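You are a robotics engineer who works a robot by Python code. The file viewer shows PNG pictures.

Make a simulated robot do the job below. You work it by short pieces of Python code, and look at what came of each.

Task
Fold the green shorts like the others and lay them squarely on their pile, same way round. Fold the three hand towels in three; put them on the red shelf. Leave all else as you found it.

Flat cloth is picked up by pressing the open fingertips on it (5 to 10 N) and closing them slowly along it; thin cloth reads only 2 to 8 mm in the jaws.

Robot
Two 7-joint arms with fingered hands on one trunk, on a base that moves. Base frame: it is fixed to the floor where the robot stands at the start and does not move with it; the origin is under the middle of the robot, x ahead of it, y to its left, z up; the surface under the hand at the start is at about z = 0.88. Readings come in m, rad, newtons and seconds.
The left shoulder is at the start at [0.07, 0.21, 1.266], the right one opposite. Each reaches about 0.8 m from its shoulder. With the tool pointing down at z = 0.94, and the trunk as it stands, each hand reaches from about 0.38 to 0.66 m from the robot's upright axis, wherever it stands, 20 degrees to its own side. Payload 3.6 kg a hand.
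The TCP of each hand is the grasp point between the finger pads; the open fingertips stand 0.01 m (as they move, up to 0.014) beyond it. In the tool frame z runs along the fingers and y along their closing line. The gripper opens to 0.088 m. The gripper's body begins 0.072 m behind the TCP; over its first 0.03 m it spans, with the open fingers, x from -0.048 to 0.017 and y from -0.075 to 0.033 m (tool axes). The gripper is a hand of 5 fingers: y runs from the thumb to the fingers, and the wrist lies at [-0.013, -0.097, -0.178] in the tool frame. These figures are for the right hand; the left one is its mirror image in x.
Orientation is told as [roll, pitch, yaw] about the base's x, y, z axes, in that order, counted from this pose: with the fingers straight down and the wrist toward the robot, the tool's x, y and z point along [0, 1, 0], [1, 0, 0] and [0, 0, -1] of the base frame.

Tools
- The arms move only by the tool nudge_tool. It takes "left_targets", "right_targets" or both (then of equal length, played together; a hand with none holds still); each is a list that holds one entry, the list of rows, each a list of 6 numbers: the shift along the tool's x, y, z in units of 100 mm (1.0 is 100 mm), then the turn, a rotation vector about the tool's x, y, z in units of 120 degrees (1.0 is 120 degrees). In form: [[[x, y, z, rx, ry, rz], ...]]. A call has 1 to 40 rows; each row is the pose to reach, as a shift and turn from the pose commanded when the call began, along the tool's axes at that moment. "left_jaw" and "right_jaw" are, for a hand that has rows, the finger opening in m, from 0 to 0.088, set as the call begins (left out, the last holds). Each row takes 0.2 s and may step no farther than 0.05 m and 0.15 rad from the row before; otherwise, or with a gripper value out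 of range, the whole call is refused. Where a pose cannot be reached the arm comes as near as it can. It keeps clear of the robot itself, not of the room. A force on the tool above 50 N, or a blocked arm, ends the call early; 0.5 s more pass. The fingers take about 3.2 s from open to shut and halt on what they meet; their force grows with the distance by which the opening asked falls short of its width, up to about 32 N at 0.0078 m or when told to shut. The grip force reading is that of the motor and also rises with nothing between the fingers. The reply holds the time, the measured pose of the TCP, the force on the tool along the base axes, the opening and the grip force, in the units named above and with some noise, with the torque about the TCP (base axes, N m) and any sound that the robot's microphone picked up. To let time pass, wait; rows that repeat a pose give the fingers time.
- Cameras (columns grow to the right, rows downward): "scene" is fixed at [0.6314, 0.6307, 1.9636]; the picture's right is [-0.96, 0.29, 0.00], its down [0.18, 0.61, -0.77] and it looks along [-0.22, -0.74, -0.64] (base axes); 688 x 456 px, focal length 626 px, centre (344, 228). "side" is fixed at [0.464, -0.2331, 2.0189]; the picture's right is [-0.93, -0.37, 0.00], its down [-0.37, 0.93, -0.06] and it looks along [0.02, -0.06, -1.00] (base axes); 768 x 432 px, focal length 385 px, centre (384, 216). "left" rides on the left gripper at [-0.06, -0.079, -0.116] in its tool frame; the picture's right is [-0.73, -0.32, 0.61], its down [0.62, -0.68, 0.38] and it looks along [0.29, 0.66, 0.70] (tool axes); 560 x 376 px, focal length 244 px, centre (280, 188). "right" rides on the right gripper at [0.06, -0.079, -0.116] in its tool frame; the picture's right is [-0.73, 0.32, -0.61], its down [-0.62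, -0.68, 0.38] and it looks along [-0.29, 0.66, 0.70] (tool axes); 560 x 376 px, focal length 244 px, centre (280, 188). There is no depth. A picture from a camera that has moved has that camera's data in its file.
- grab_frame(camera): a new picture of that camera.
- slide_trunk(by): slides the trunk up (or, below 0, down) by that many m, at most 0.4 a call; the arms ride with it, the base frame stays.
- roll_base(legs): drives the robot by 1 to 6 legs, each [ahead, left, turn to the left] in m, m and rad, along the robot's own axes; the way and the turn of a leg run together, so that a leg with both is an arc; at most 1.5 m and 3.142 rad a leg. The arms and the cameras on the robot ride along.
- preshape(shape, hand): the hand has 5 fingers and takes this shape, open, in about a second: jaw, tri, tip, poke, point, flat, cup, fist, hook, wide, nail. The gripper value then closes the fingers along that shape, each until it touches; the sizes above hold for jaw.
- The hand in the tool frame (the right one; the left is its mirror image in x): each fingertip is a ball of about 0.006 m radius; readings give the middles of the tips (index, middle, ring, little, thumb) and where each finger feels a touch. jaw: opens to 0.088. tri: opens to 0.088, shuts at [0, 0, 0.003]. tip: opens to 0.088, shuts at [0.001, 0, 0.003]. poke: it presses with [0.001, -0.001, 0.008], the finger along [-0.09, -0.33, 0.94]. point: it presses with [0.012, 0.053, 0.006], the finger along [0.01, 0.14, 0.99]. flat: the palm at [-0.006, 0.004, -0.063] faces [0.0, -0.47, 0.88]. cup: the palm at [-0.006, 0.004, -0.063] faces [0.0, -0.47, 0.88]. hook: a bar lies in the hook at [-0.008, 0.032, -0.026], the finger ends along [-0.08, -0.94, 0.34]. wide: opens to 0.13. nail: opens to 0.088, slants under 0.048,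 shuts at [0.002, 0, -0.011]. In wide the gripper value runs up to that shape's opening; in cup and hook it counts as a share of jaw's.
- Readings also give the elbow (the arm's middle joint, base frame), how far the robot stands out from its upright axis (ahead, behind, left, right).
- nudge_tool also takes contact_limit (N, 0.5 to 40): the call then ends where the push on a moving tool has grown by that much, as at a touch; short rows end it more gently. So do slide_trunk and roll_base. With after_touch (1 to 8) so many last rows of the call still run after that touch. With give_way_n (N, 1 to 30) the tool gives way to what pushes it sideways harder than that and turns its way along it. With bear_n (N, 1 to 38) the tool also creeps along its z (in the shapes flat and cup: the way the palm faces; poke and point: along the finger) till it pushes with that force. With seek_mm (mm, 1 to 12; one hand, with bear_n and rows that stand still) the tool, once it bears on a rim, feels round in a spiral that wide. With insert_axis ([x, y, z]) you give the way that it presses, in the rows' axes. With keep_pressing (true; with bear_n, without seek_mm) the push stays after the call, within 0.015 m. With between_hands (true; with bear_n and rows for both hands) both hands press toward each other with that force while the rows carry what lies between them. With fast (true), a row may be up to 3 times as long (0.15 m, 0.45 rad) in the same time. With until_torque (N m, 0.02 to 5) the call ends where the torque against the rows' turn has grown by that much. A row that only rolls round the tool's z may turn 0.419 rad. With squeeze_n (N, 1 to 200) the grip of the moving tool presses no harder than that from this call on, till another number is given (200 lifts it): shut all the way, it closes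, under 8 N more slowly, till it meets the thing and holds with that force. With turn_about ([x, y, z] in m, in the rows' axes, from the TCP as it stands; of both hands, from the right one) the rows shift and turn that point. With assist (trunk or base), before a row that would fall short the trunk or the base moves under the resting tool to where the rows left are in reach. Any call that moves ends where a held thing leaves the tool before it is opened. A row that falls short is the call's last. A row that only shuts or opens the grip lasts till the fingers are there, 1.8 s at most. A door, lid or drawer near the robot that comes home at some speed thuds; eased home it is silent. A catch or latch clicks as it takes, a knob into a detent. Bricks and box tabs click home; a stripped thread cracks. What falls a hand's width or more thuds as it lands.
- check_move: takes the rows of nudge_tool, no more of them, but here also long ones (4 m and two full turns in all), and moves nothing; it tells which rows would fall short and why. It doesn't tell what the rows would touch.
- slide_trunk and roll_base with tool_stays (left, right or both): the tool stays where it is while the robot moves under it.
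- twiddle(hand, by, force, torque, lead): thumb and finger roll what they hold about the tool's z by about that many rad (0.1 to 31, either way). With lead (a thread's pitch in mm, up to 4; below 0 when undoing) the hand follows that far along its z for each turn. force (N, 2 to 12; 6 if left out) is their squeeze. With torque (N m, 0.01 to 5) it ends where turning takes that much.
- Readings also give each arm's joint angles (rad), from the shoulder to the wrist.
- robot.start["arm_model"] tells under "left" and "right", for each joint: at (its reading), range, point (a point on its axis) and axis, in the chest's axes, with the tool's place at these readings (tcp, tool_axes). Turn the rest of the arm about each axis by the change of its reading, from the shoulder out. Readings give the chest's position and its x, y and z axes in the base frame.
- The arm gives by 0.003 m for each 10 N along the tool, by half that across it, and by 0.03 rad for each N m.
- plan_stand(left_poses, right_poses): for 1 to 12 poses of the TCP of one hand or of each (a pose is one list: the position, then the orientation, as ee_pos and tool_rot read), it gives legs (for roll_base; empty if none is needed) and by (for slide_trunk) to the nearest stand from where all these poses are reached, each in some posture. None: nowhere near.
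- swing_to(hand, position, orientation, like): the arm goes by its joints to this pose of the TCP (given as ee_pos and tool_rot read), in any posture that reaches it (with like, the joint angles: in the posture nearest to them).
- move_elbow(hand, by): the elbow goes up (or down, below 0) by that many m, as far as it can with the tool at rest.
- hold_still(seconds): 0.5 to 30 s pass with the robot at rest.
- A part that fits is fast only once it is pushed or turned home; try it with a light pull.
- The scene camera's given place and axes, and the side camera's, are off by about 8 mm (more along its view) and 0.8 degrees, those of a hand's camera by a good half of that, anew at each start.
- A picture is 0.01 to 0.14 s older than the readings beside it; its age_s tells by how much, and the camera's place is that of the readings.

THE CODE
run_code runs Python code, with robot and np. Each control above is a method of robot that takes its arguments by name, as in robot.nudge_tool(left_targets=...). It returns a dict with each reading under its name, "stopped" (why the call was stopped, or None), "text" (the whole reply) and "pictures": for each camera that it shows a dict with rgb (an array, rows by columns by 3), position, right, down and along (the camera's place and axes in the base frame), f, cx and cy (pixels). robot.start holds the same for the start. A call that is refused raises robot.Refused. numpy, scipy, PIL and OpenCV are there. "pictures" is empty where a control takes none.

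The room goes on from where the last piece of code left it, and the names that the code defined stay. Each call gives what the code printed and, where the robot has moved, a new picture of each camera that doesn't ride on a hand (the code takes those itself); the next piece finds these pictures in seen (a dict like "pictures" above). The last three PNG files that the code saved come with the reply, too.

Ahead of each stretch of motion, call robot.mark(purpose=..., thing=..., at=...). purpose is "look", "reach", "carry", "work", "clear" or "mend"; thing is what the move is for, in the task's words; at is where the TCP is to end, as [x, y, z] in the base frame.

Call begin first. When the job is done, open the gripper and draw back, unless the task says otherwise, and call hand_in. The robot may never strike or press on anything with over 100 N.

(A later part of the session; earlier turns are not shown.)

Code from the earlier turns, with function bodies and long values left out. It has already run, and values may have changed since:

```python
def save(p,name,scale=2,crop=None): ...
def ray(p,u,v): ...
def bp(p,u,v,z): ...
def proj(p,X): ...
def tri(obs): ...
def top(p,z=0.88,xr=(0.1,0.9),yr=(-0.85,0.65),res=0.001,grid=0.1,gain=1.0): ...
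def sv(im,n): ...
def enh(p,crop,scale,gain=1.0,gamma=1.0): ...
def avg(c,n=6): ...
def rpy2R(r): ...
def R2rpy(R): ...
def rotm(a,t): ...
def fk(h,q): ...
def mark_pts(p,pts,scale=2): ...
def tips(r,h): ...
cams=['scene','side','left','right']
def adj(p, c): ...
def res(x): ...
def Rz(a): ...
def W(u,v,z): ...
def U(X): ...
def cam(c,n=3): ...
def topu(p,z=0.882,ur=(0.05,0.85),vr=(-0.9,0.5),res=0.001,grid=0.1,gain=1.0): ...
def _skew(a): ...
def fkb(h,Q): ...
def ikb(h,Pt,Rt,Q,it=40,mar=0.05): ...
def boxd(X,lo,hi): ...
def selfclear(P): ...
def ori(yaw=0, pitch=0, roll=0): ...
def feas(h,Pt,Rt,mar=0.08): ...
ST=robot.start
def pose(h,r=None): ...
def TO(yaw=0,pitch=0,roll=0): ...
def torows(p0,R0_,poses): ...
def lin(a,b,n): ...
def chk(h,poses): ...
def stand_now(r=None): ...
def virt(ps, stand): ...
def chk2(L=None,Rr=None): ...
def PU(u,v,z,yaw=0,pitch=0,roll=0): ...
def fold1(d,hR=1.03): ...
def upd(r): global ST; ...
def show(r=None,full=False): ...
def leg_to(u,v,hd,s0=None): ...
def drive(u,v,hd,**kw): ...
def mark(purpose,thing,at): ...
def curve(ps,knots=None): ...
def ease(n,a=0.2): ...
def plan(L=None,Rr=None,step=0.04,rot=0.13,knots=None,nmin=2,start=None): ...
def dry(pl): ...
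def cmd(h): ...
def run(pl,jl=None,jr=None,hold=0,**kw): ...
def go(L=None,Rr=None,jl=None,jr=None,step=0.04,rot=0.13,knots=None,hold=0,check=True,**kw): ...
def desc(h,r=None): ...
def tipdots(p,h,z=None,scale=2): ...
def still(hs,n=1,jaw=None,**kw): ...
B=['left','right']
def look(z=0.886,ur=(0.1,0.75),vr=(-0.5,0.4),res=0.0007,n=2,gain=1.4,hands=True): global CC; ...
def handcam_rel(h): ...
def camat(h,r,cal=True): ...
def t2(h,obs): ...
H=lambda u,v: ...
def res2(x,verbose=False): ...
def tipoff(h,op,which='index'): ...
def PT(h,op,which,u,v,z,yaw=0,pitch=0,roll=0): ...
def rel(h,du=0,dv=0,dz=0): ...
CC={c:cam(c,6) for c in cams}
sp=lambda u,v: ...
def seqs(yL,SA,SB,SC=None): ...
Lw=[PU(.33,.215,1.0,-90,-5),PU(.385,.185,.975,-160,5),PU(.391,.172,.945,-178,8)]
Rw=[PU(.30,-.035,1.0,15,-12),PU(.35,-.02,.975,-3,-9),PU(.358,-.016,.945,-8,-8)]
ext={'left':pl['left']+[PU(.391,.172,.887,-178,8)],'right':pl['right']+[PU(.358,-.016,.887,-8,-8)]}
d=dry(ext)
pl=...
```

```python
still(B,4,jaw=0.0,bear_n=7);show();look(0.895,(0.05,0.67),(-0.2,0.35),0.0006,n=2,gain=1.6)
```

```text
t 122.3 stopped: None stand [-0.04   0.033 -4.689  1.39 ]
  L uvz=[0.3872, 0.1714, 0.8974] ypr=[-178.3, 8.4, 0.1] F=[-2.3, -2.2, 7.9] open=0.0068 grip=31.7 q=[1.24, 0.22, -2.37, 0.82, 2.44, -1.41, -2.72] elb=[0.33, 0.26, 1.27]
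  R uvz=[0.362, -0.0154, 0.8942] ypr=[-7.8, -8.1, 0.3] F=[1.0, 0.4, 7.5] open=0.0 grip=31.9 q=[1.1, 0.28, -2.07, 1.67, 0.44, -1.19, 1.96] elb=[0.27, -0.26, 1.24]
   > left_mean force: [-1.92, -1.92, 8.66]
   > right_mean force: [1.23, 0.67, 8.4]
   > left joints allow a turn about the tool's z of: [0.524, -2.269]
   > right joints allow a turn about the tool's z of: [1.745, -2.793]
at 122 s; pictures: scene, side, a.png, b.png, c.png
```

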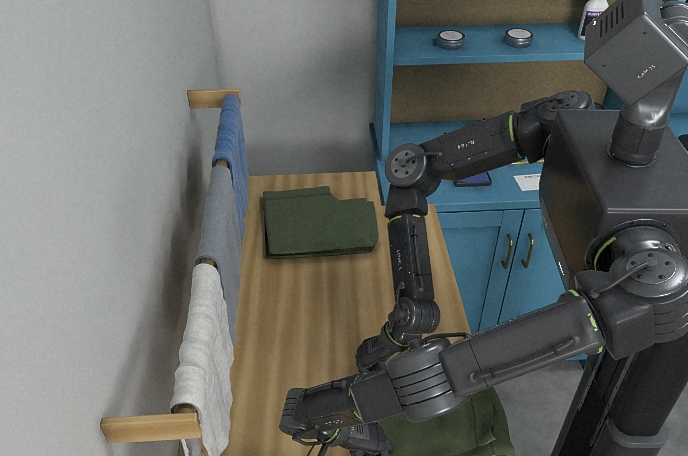

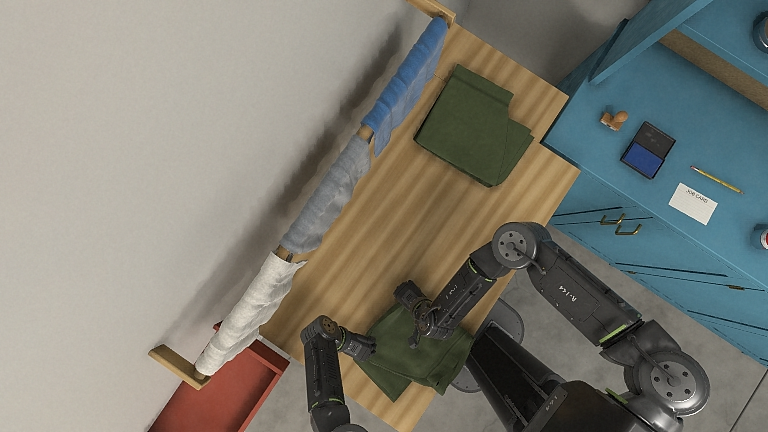

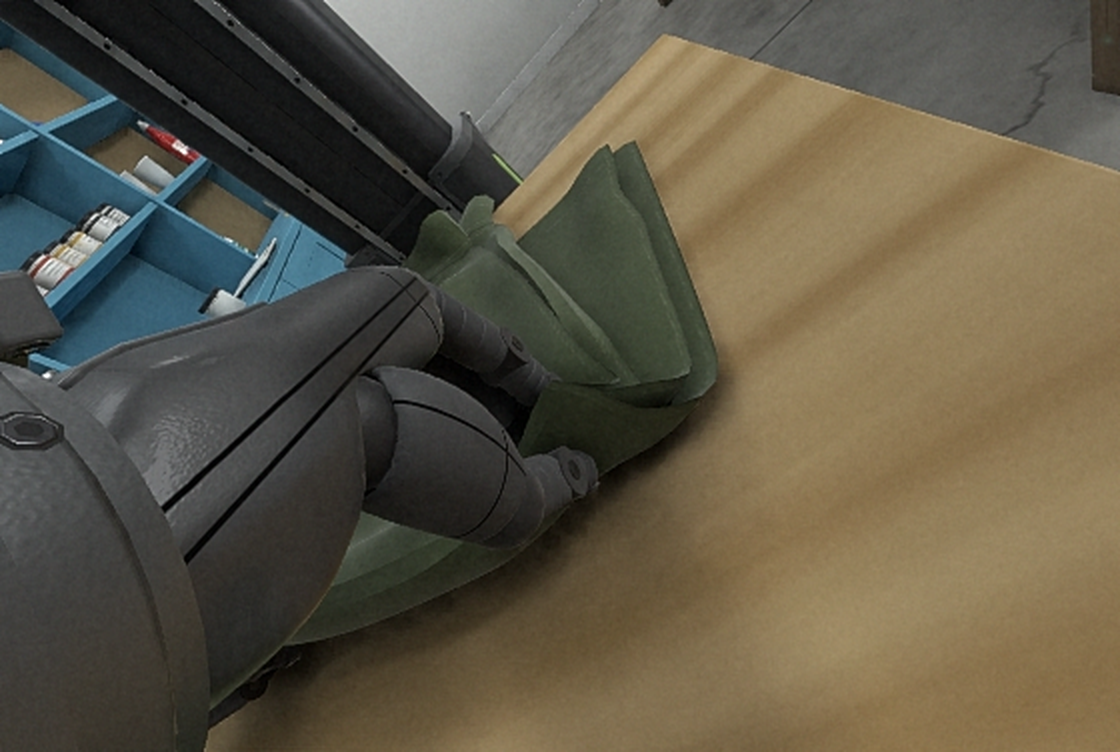

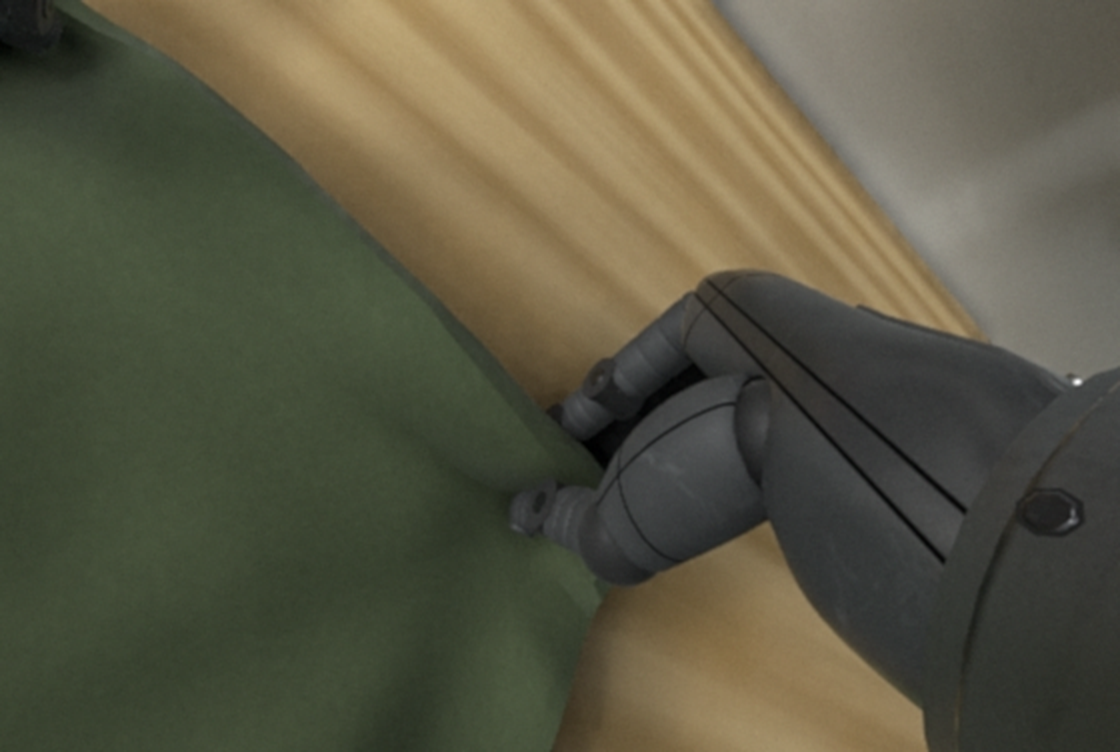

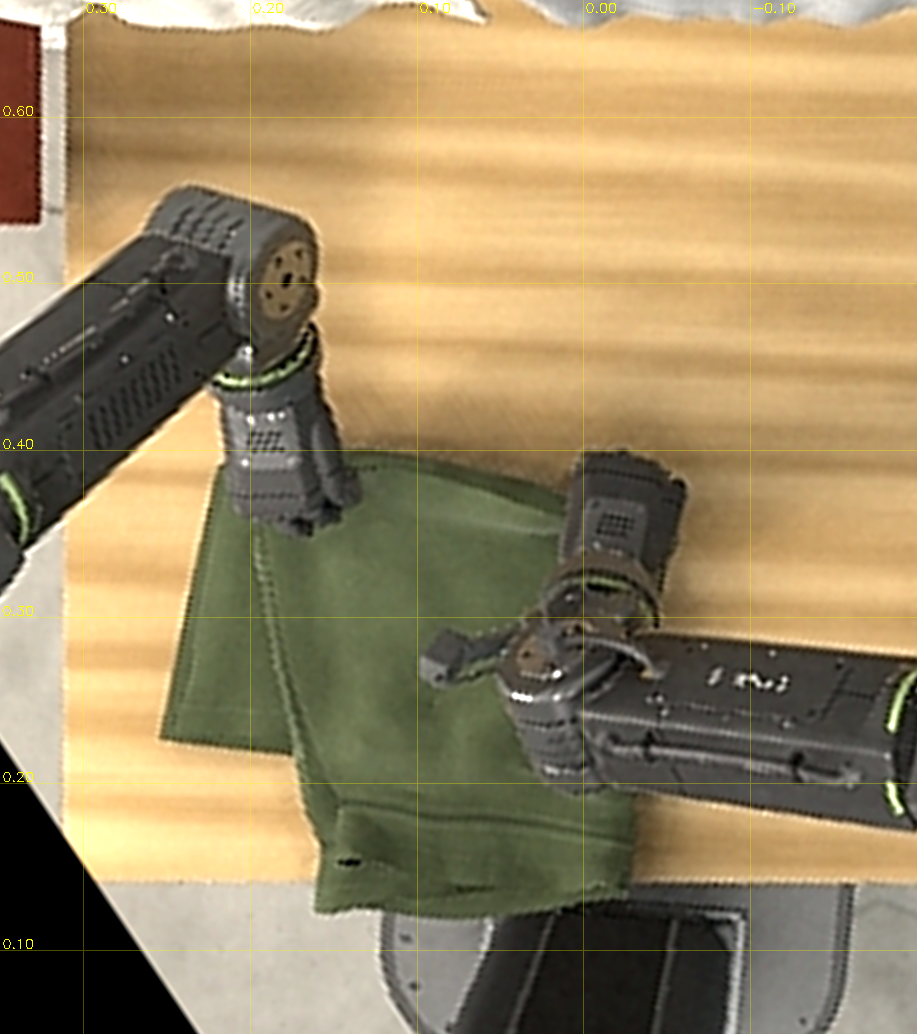

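```python
mark('carry','green shorts',(.36,-.43,.925))
Lw=[PU(.386,.171,.92,-176,8),PU(.365,.168,1.03,-160,4)]
Rw=[PU(.362,-.015,.918,-8,-8),PU(.352,-.018,1.03,0,-2)]
go(Lw,Rw,step=0.025,knots=[0,.18,1]);show();look(0.895,(0.05,0.67),(-0.2,0.35),0.0006,n=2,gain=1.6)
```

```text
t 124.4 stopped: None stand [-0.04   0.033 -4.689  1.39 ]
  L uvz=[0.3651, 0.1682, 1.0274] ypr=[-160.2, 3.7, 0.0] F=[-0.6, -2.2, -0.4] open=0.0053 grip=31.0 q=[1.59, 0.63, -2.24, 1.57, 2.34, -1.2, -2.16] elb=[0.32, 0.37, 1.38]
  R uvz=[0.3516, -0.0174, 1.0267] ypr=[-0.3, -2.1, -0.4] F=[0.4, 2.5, -1.5] open=0.0 grip=31.5 q=[1.48, 0.33, -2.15, 2.12, 0.55, -1.35, 2.04] elb=[0.3, -0.28, 1.35]
   > left joints allow a turn about the tool's z of: [1.571, -1.396]
   > right joints allow a turn about the tool's z of: [1.571, -1.396]
at 125 s; pictures: scene, side, a.png, b.png, c.png
```

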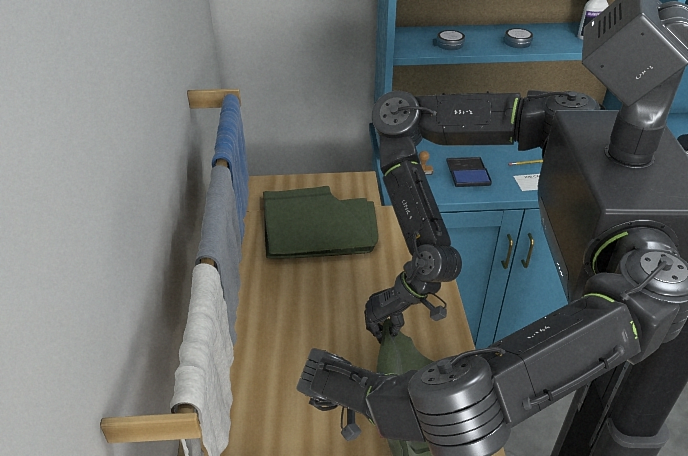

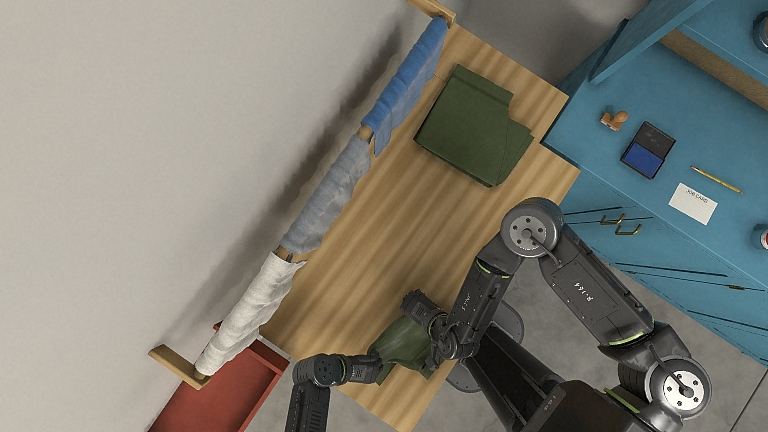

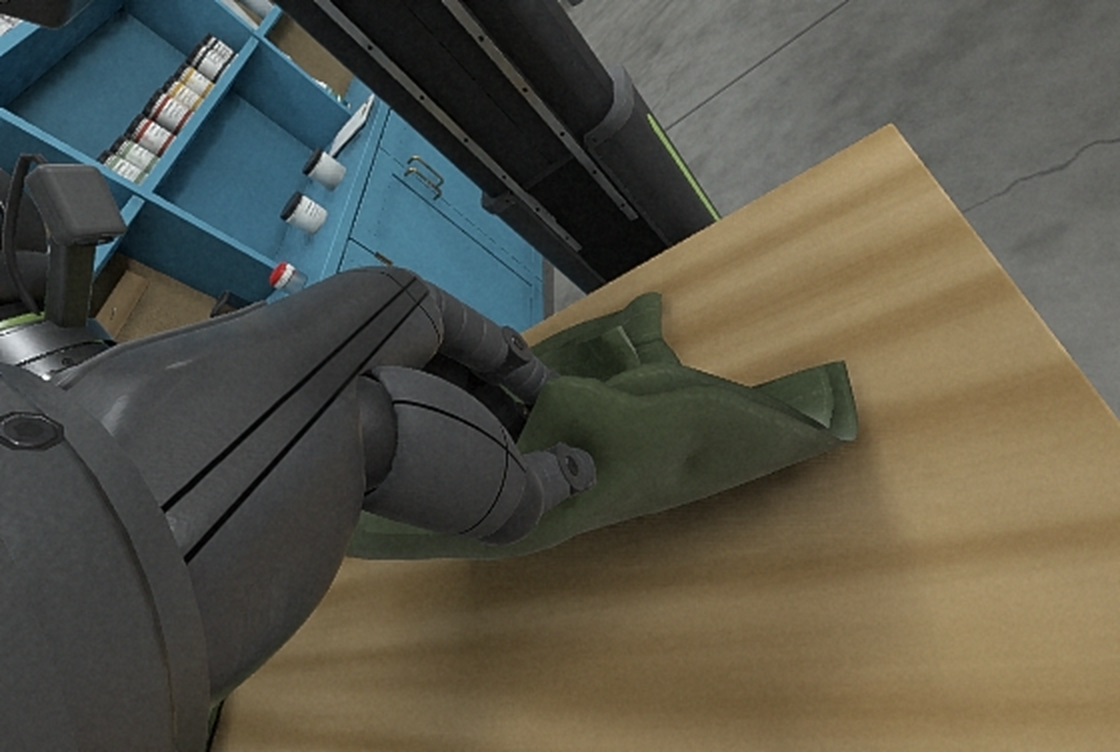

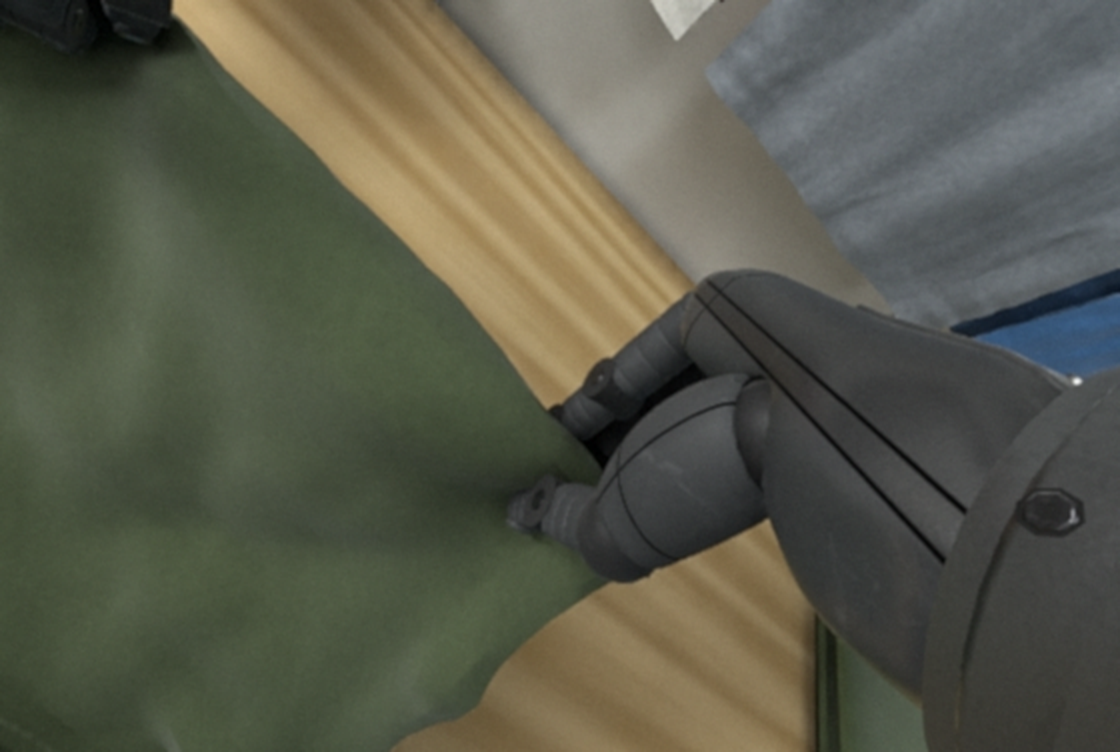

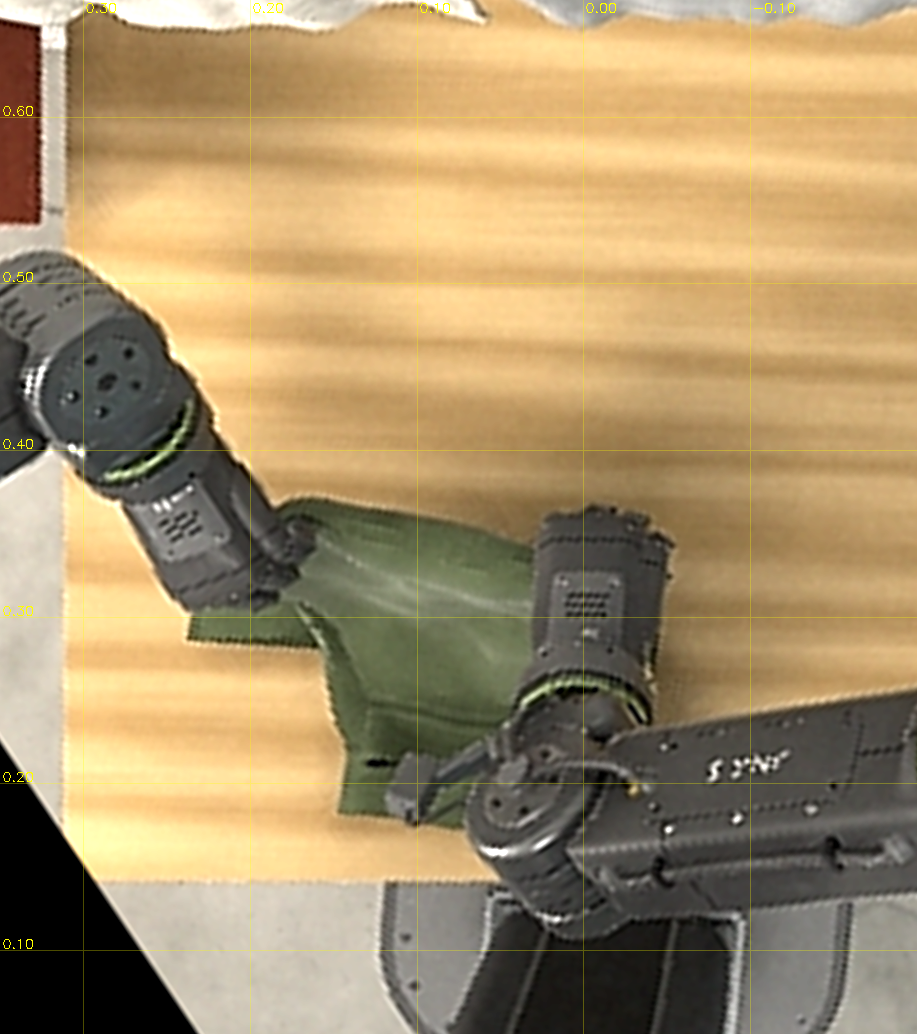

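```python
def pair(cu,cv,z,phi,sep,oL,oR,dzL=0):
    d=np.array([np.cos(np.radians(phi)),np.sin(np.radians(phi))])*sep/2
    return PU(cu+d[0],cv+d[1],z+dzL,*oL),PU(cu-d[0],cv-d[1],z,*oR)
def pairs(rows):
    ps=[pair(*r) for r in rows];return [p[0] for p in ps],[p[1] for p in ps]
Lw,Rw=pairs([(.35,.07,1.11,92,.183,(-150,3),(8,0)),(.37,.055,1.18,110,.183,(-135,3),(22,0)),(.40,.03,1.205,132,.183,(-118,3),(38,0)),(.42,0,1.205,152,.183,(-103,3),(52,0))])
pl=plan(Lw,Rw,step=0.035,rot=0.1)
SBs=[-0.02,-0.33,0,1.39]
L2,R2=pairs([(.45,-.50,1.205,178,.183,(-85,10),(62,-3)),(.472,-.665,1.17,183,.183,(-72,22),(62,-12)),(.468,-.56,1.05,183.5,.185,(-80,18),(78,-12)),(.461,-.441,.93,183.7,.185,(-86,5),(90,-8))])
d=dry({'left':pl['left']+virt(L2,SBs),'right':pl['right']+virt(R2,SBs)});print(d)
if 'every' in d:
    run(pl);show()
    drive(*SBs[:3]);show();look(0.91,(0.15,0.77),(-0.8,-0.2),0.0006,n=2,gain=1.6)
```

```text
17 rows: every row is in reach
t 128.2 stopped: None stand [-0.04   0.033 -4.689  1.39 ]
  L uvz=[0.3393, 0.0423, 1.2054] ypr=[-102.8, 2.8, 0.2] F=[0.5, 0.6, -0.5] open=0.005 grip=32.0 q=[2.05, 0.72, -2.16, 2.14, 2.24, -0.58, -0.77] elb=[0.29, 0.4, 1.49]
  R uvz=[0.5006, -0.0448, 1.2057] ypr=[52.0, 0.4, -0.1] F=[-0.8, 0.2, -1.4] open=0.0 grip=31.7 q=[1.89, 0.55, -2.02, 1.7, 1.75, -0.62, 0.09] elb=[0.26, -0.34, 1.46]
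   > left joints allow a turn about the tool's z of: [2.269, -0.349]
   > right joints allow a turn about the tool's z of: [2.269, -1.222]
t 131.2 stopped: None stand [-0.024 -0.327 -0.793  1.39 ]
  L uvz=[0.3552, -0.2918, 1.2053] ypr=[-98.5, 2.8, 0.2] F=[1.1, 0.0, -0.2] open=0.005 grip=31.4 q=[2.05, 0.72, -2.16, 2.14, 2.24, -0.58, -0.77] elb=[0.27, 0.06, 1.49]
  R uvz=[0.5228, -0.3664, 1.2056] ypr=[56.4, 0.4, 0.0] F=[-0.9, -0.1, -1.6] open=0.0 grip=32.1 q=[1.89, 0.55, -2.02, 1.7, 1.75, -0.62, 0.09] elb=[0.31, -0.68, 1.46]
at 132 s; pictures: scene, side, a.png, b.png, c.png
```

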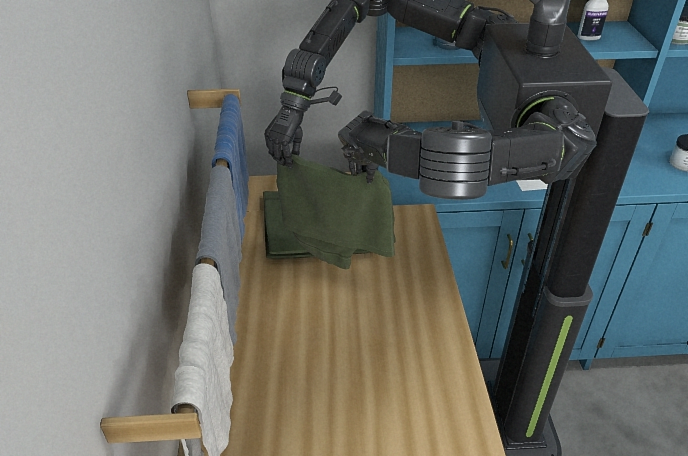

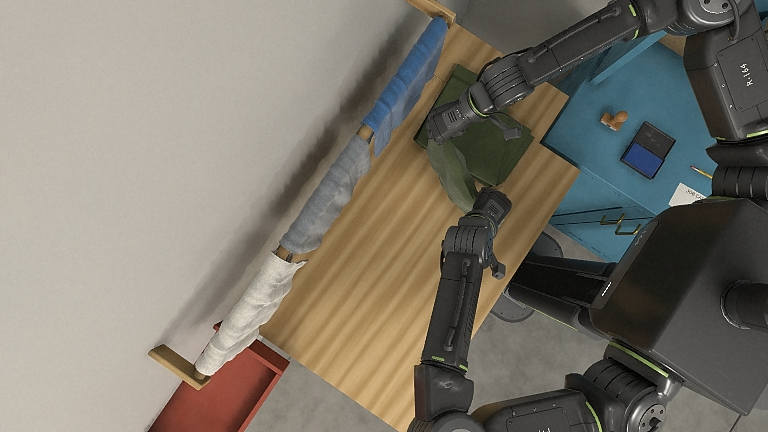

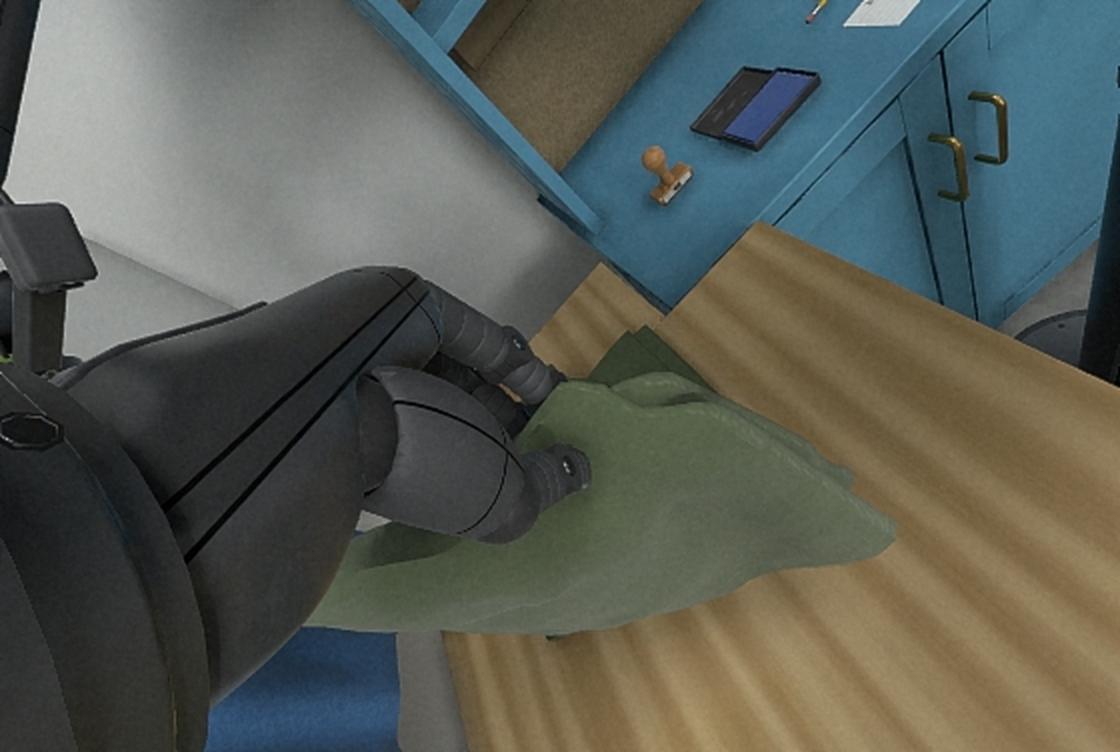

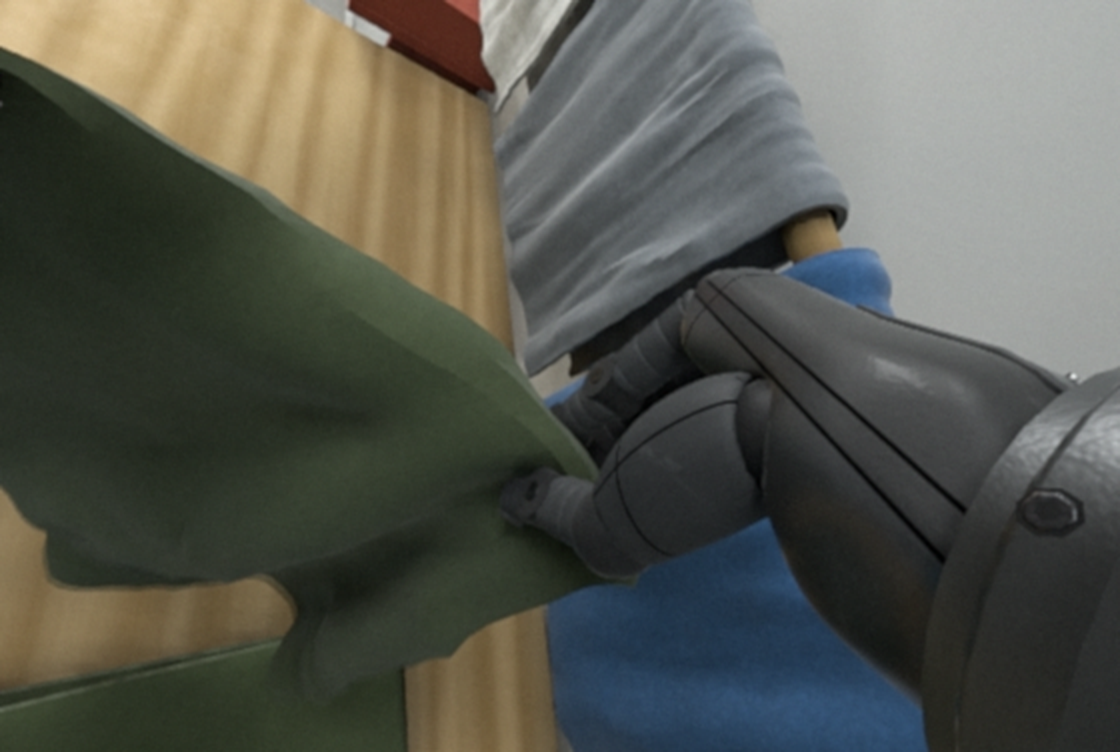

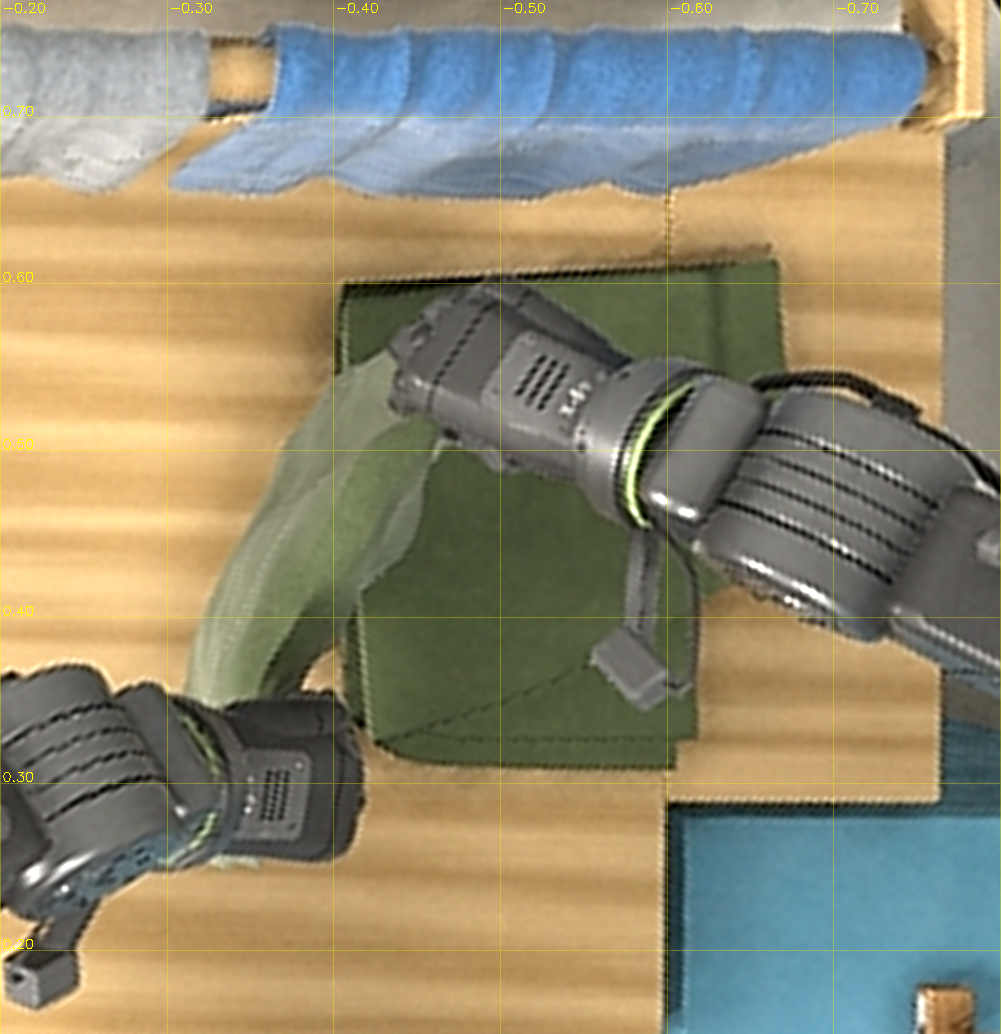

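```python
CC={c:cam(c,5) for c in cams}
X,e=tri([(CC['left'],598/2,227/2),(CC['side'],594,81),(CC['scene'],382,160)]);print('hutch foot',U(X).round(3),e)
X,e=tri([(CC['left'],895/2,535/2),(CC['scene'],392,256)]);print('hem corner',U(X).round(3),e)
def bp_plane(p,u,v,P,n):
    o,d=ray(p,u,v);return o+d*((P-o)@n)/(d@n)
pL,pR=pose('left')[0],pose('right')[0];nn=np.cross(pL-pR,[0,0,1.])
for uv in [(349,268),(313,256),(283,228),(277,170),(392,256),(388,180)]: print(uv,U(bp_plane(CC['scene'],*uv,pL,nn)).round(3))
sv(enh(CC['scene'],(250,110,420,280),7,1.8),'a.png')
```

```text
hutch foot [ 0.248 -0.875  0.858] [0.003841895323206631, 0.0045828393706812, 0.007724216231074356]
hem corner [ 0.302 -0.268  1.005] [0.00250961861633519, 0.002509618616335143]
(349, 268) [ 0.399 -0.311  0.932]
(313, 256) [ 0.484 -0.349  0.941]
(283, 228) [ 0.552 -0.38   1.008]
(277, 170) [ 0.555 -0.381  1.176]
(392, 256) [ 0.305 -0.269  1.004]
(388, 180) [ 0.322 -0.277  1.212]
at 133 s; pictures: a.png
```

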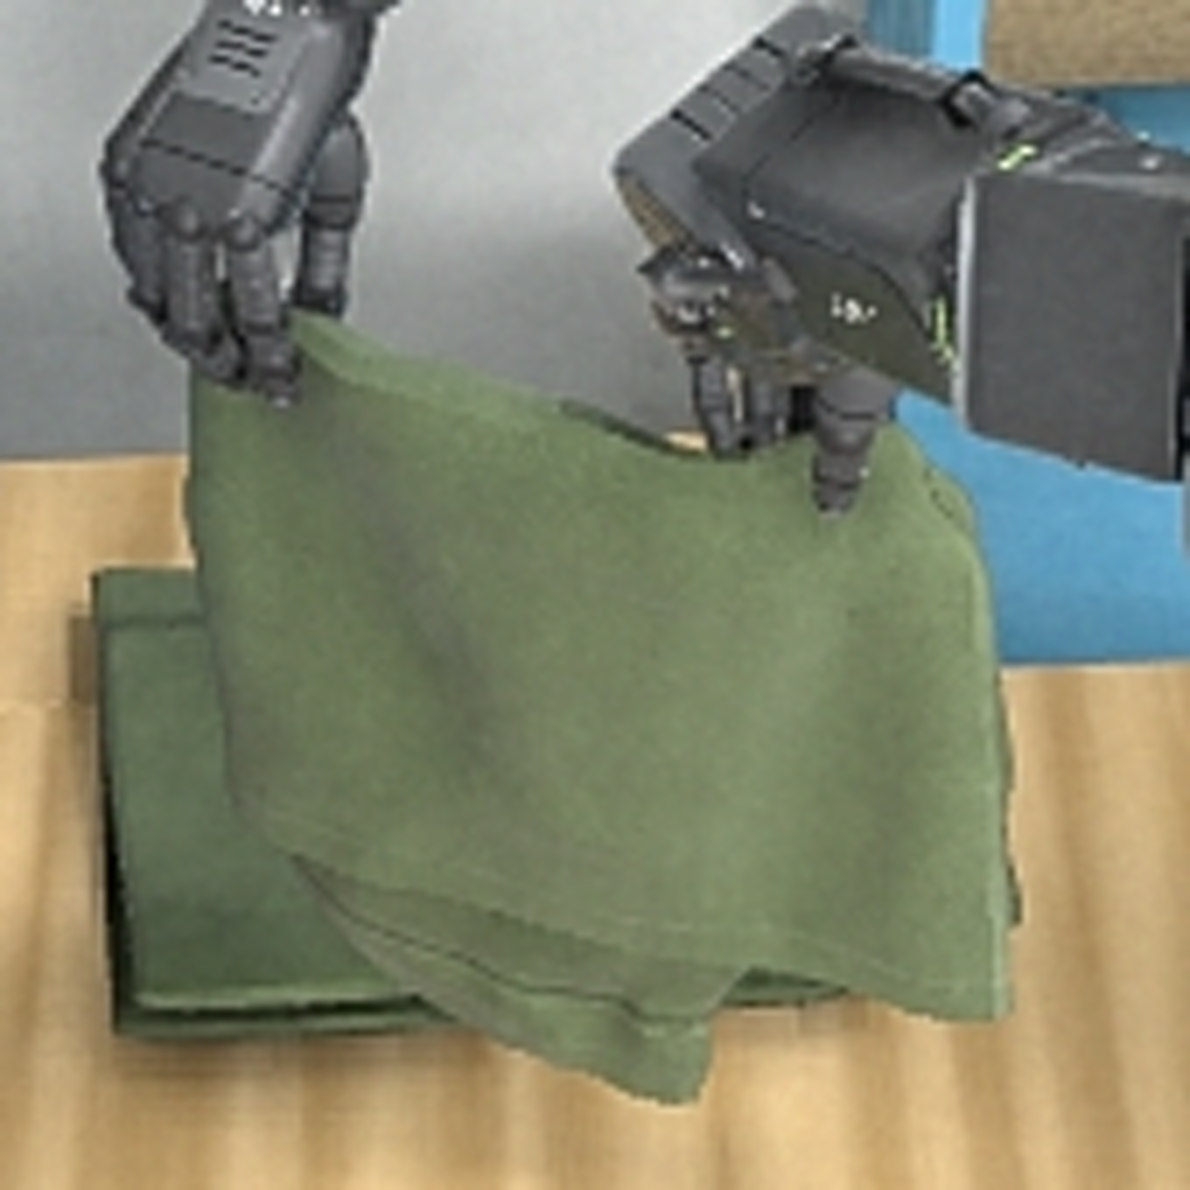

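```python
L2,R2=pairs([(.455,-.48,1.215,174,.183,(-88,10),(60,-3)),(.472,-.62,1.215,181,.183,(-76,20),(60,-10)),(.477,-.69,1.20,183,.183,(-70,25),(60,-14))])
L3,R3=pairs([(.475,-.652,1.15,183.5,.184,(-74,24),(66,-14)),(.473,-.62,1.11,183.5,.184,(-77,22),(72,-14)),(.469,-.54,1.03,183.7,.185,(-82,16),(82,-12)),(.464,-.441,.935,183.7,.186,(-86,5),(90,-8))])
pl=plan(L2,R2,step=0.035,rot=0.1)
d=dry({'left':pl['left']+L3,'right':pl['right']+R3});print(d)
if 'every' in d:
    run(pl,hold=2);show();look(0.91,(0.15,0.77),(-0.8,-0.2),0.0006,n=2,gain=1.6)
```

```text
18 rows: every row is in reach
t 137.6 stopped: None stand [-0.024 -0.327 -0.793  1.39 ]
  L uvz=[0.3859, -0.6947, 1.2] ypr=[-70.0, 25.0, -0.1] F=[2.2, 1.1, 0.4] open=0.0048 grip=32.3 q=[1.33, -0.3, -1.56, 1.31, 0.72, -0.63, 0.71] elb=[0.32, -0.24, 1.32]
  R uvz=[0.568, -0.6853, 1.2] ypr=[60.0, -13.8, -0.1] F=[-2.5, 0.8, -1.9] open=0.0 grip=31.8 q=[1.78, 0.87, -1.92, 1.1, 2.1, -1.2, -0.94] elb=[0.26, -0.76, 1.42]
   > left_mean force: [2.97, 0.12, -0.05]
   > right_mean force: [-2.49, 1.01, -2.22]
   > left joints allow a turn about the tool's z of: [0.175, -0.349]
   > right joints allow a turn about the tool's z of: [2.269, -0.349]
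at 138 s; pictures: scene, side, a.png, b.png, c.png
```

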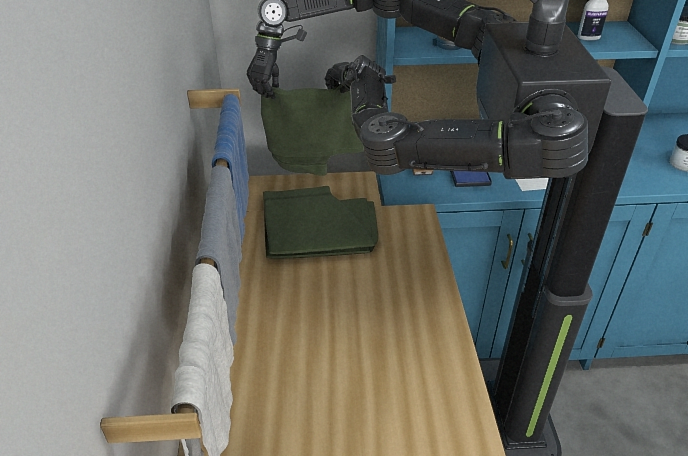

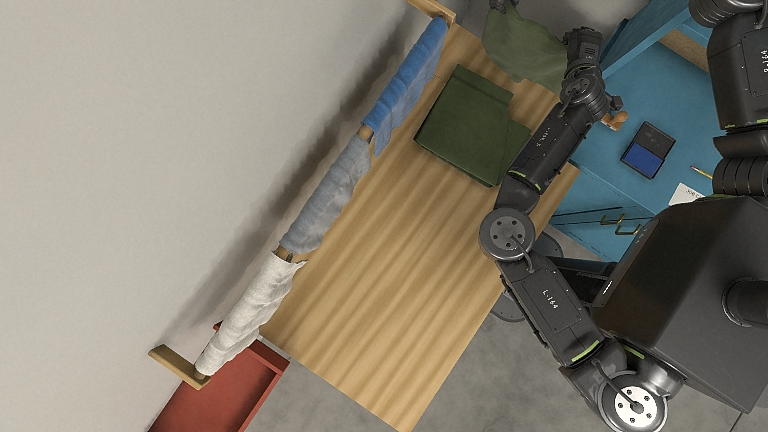

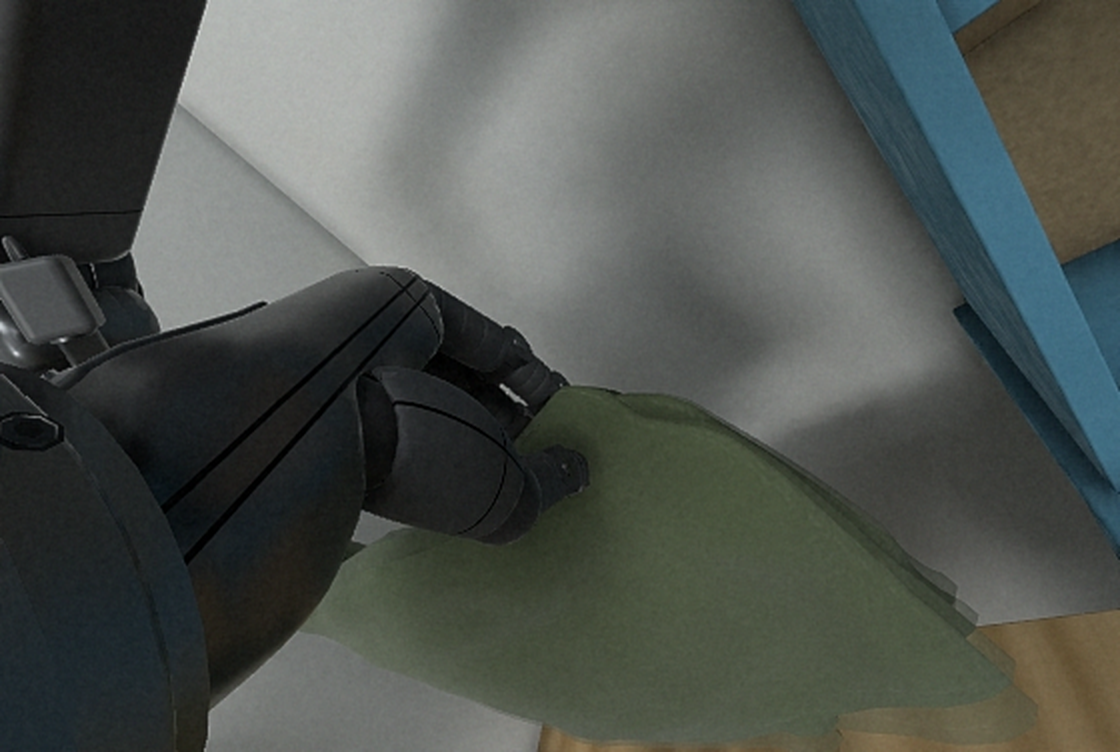

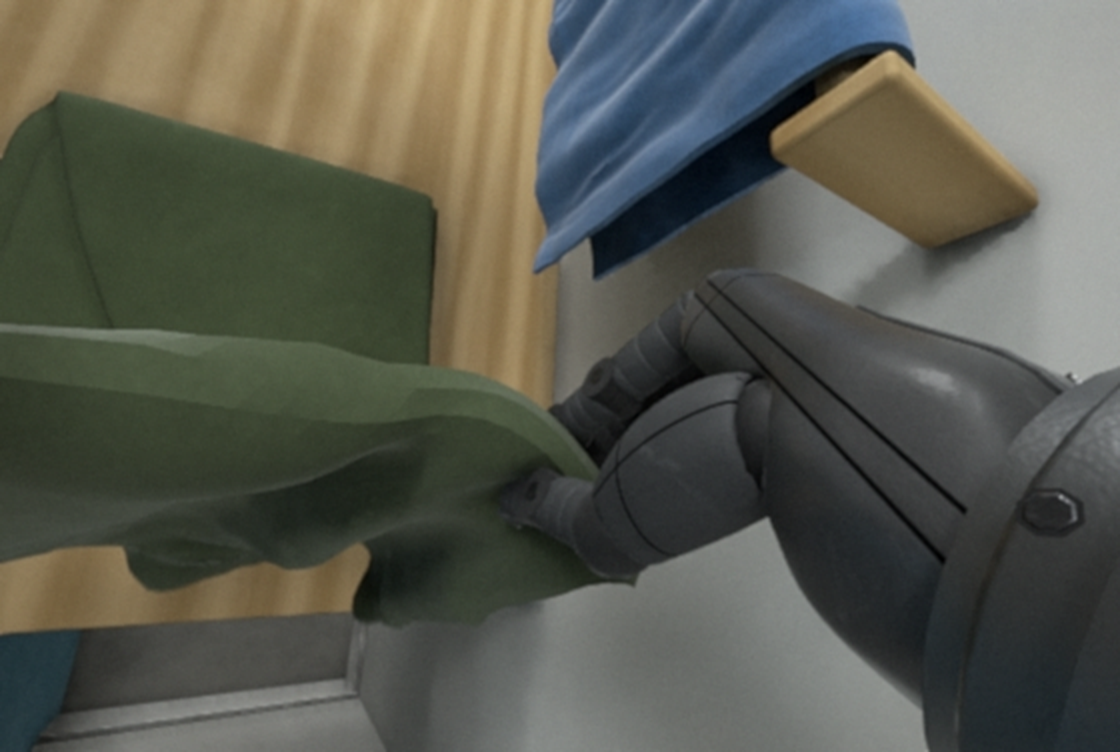

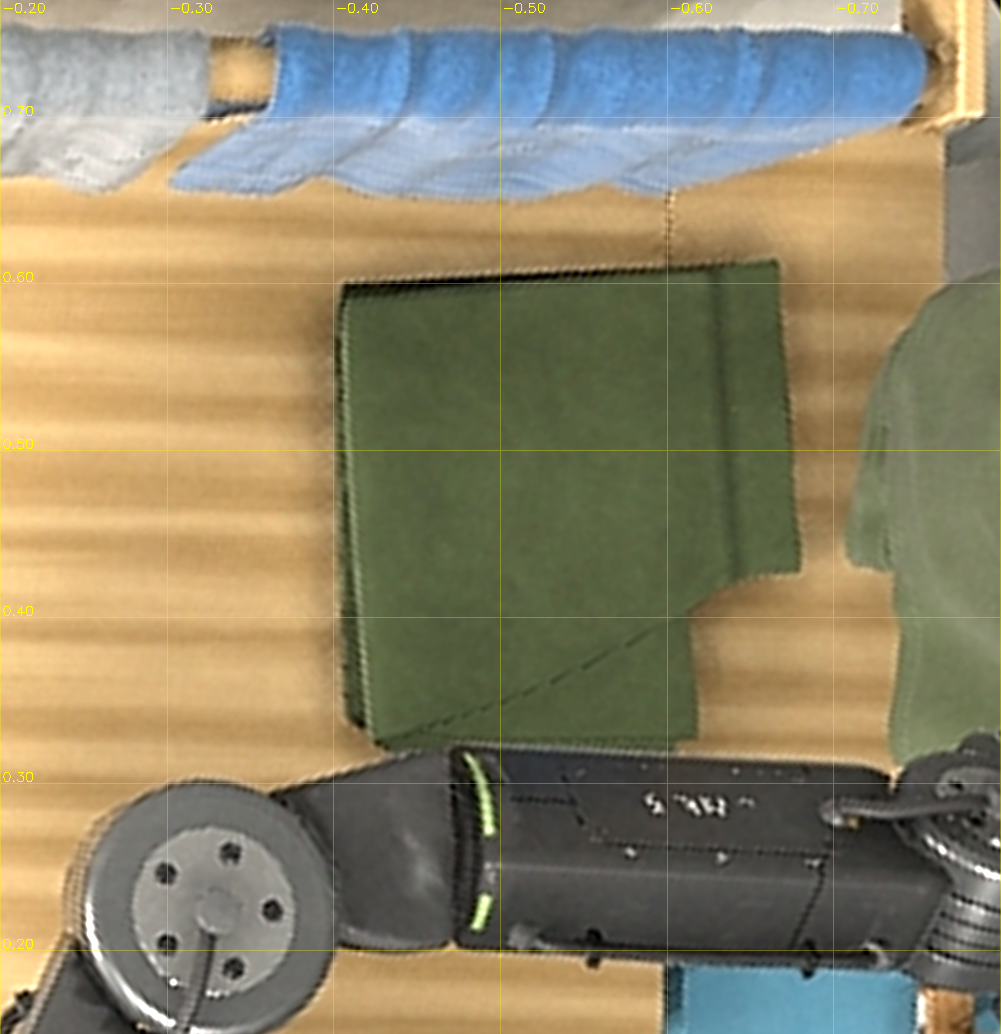

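```python
L3,R3=pairs([(.476,-.668,1.183,183.5,.182,(-72,25),(63,-14)),(.474,-.637,1.145,183.5,.182,(-75,24),(68,-14)),(.473,-.612,1.11,183.5,.182,(-77,22),(72,-14)),(.469,-.535,1.03,183.7,.183,(-82,16),(82,-12))])
go(L3,R3,step=0.022,rot=0.1);show();look(0.915,(0.15,0.77),(-0.8,-0.2),0.0006,n=2,gain=1.6)
```

```text
t 144.7 stopped: None stand [-0.024 -0.327 -0.793  1.389]
  L uvz=[0.3776, -0.5402, 1.0304] ypr=[-81.9, 15.8, 0.0] F=[1.2, -0.3, 0.4] open=0.0048 grip=31.8 q=[1.18, 0.1, -1.8, 1.53, 0.94, -0.39, 0.28] elb=[0.33, -0.12, 1.26]
  R uvz=[0.56, -0.5281, 1.0303] ypr=[81.9, -12.1, -0.2] F=[-1.0, 0.3, -0.8] open=0.0 grip=32.0 q=[1.42, 0.58, -1.88, 1.08, 2.07, -0.94, -1.15] elb=[0.31, -0.69, 1.34]
   > left joints allow a turn about the tool's z of: [0.0, -1.222]
   > right joints allow a turn about the tool's z of: [0.524, -0.524]
at 145 s; pictures: scene, side, a.png, b.png, c.png
```

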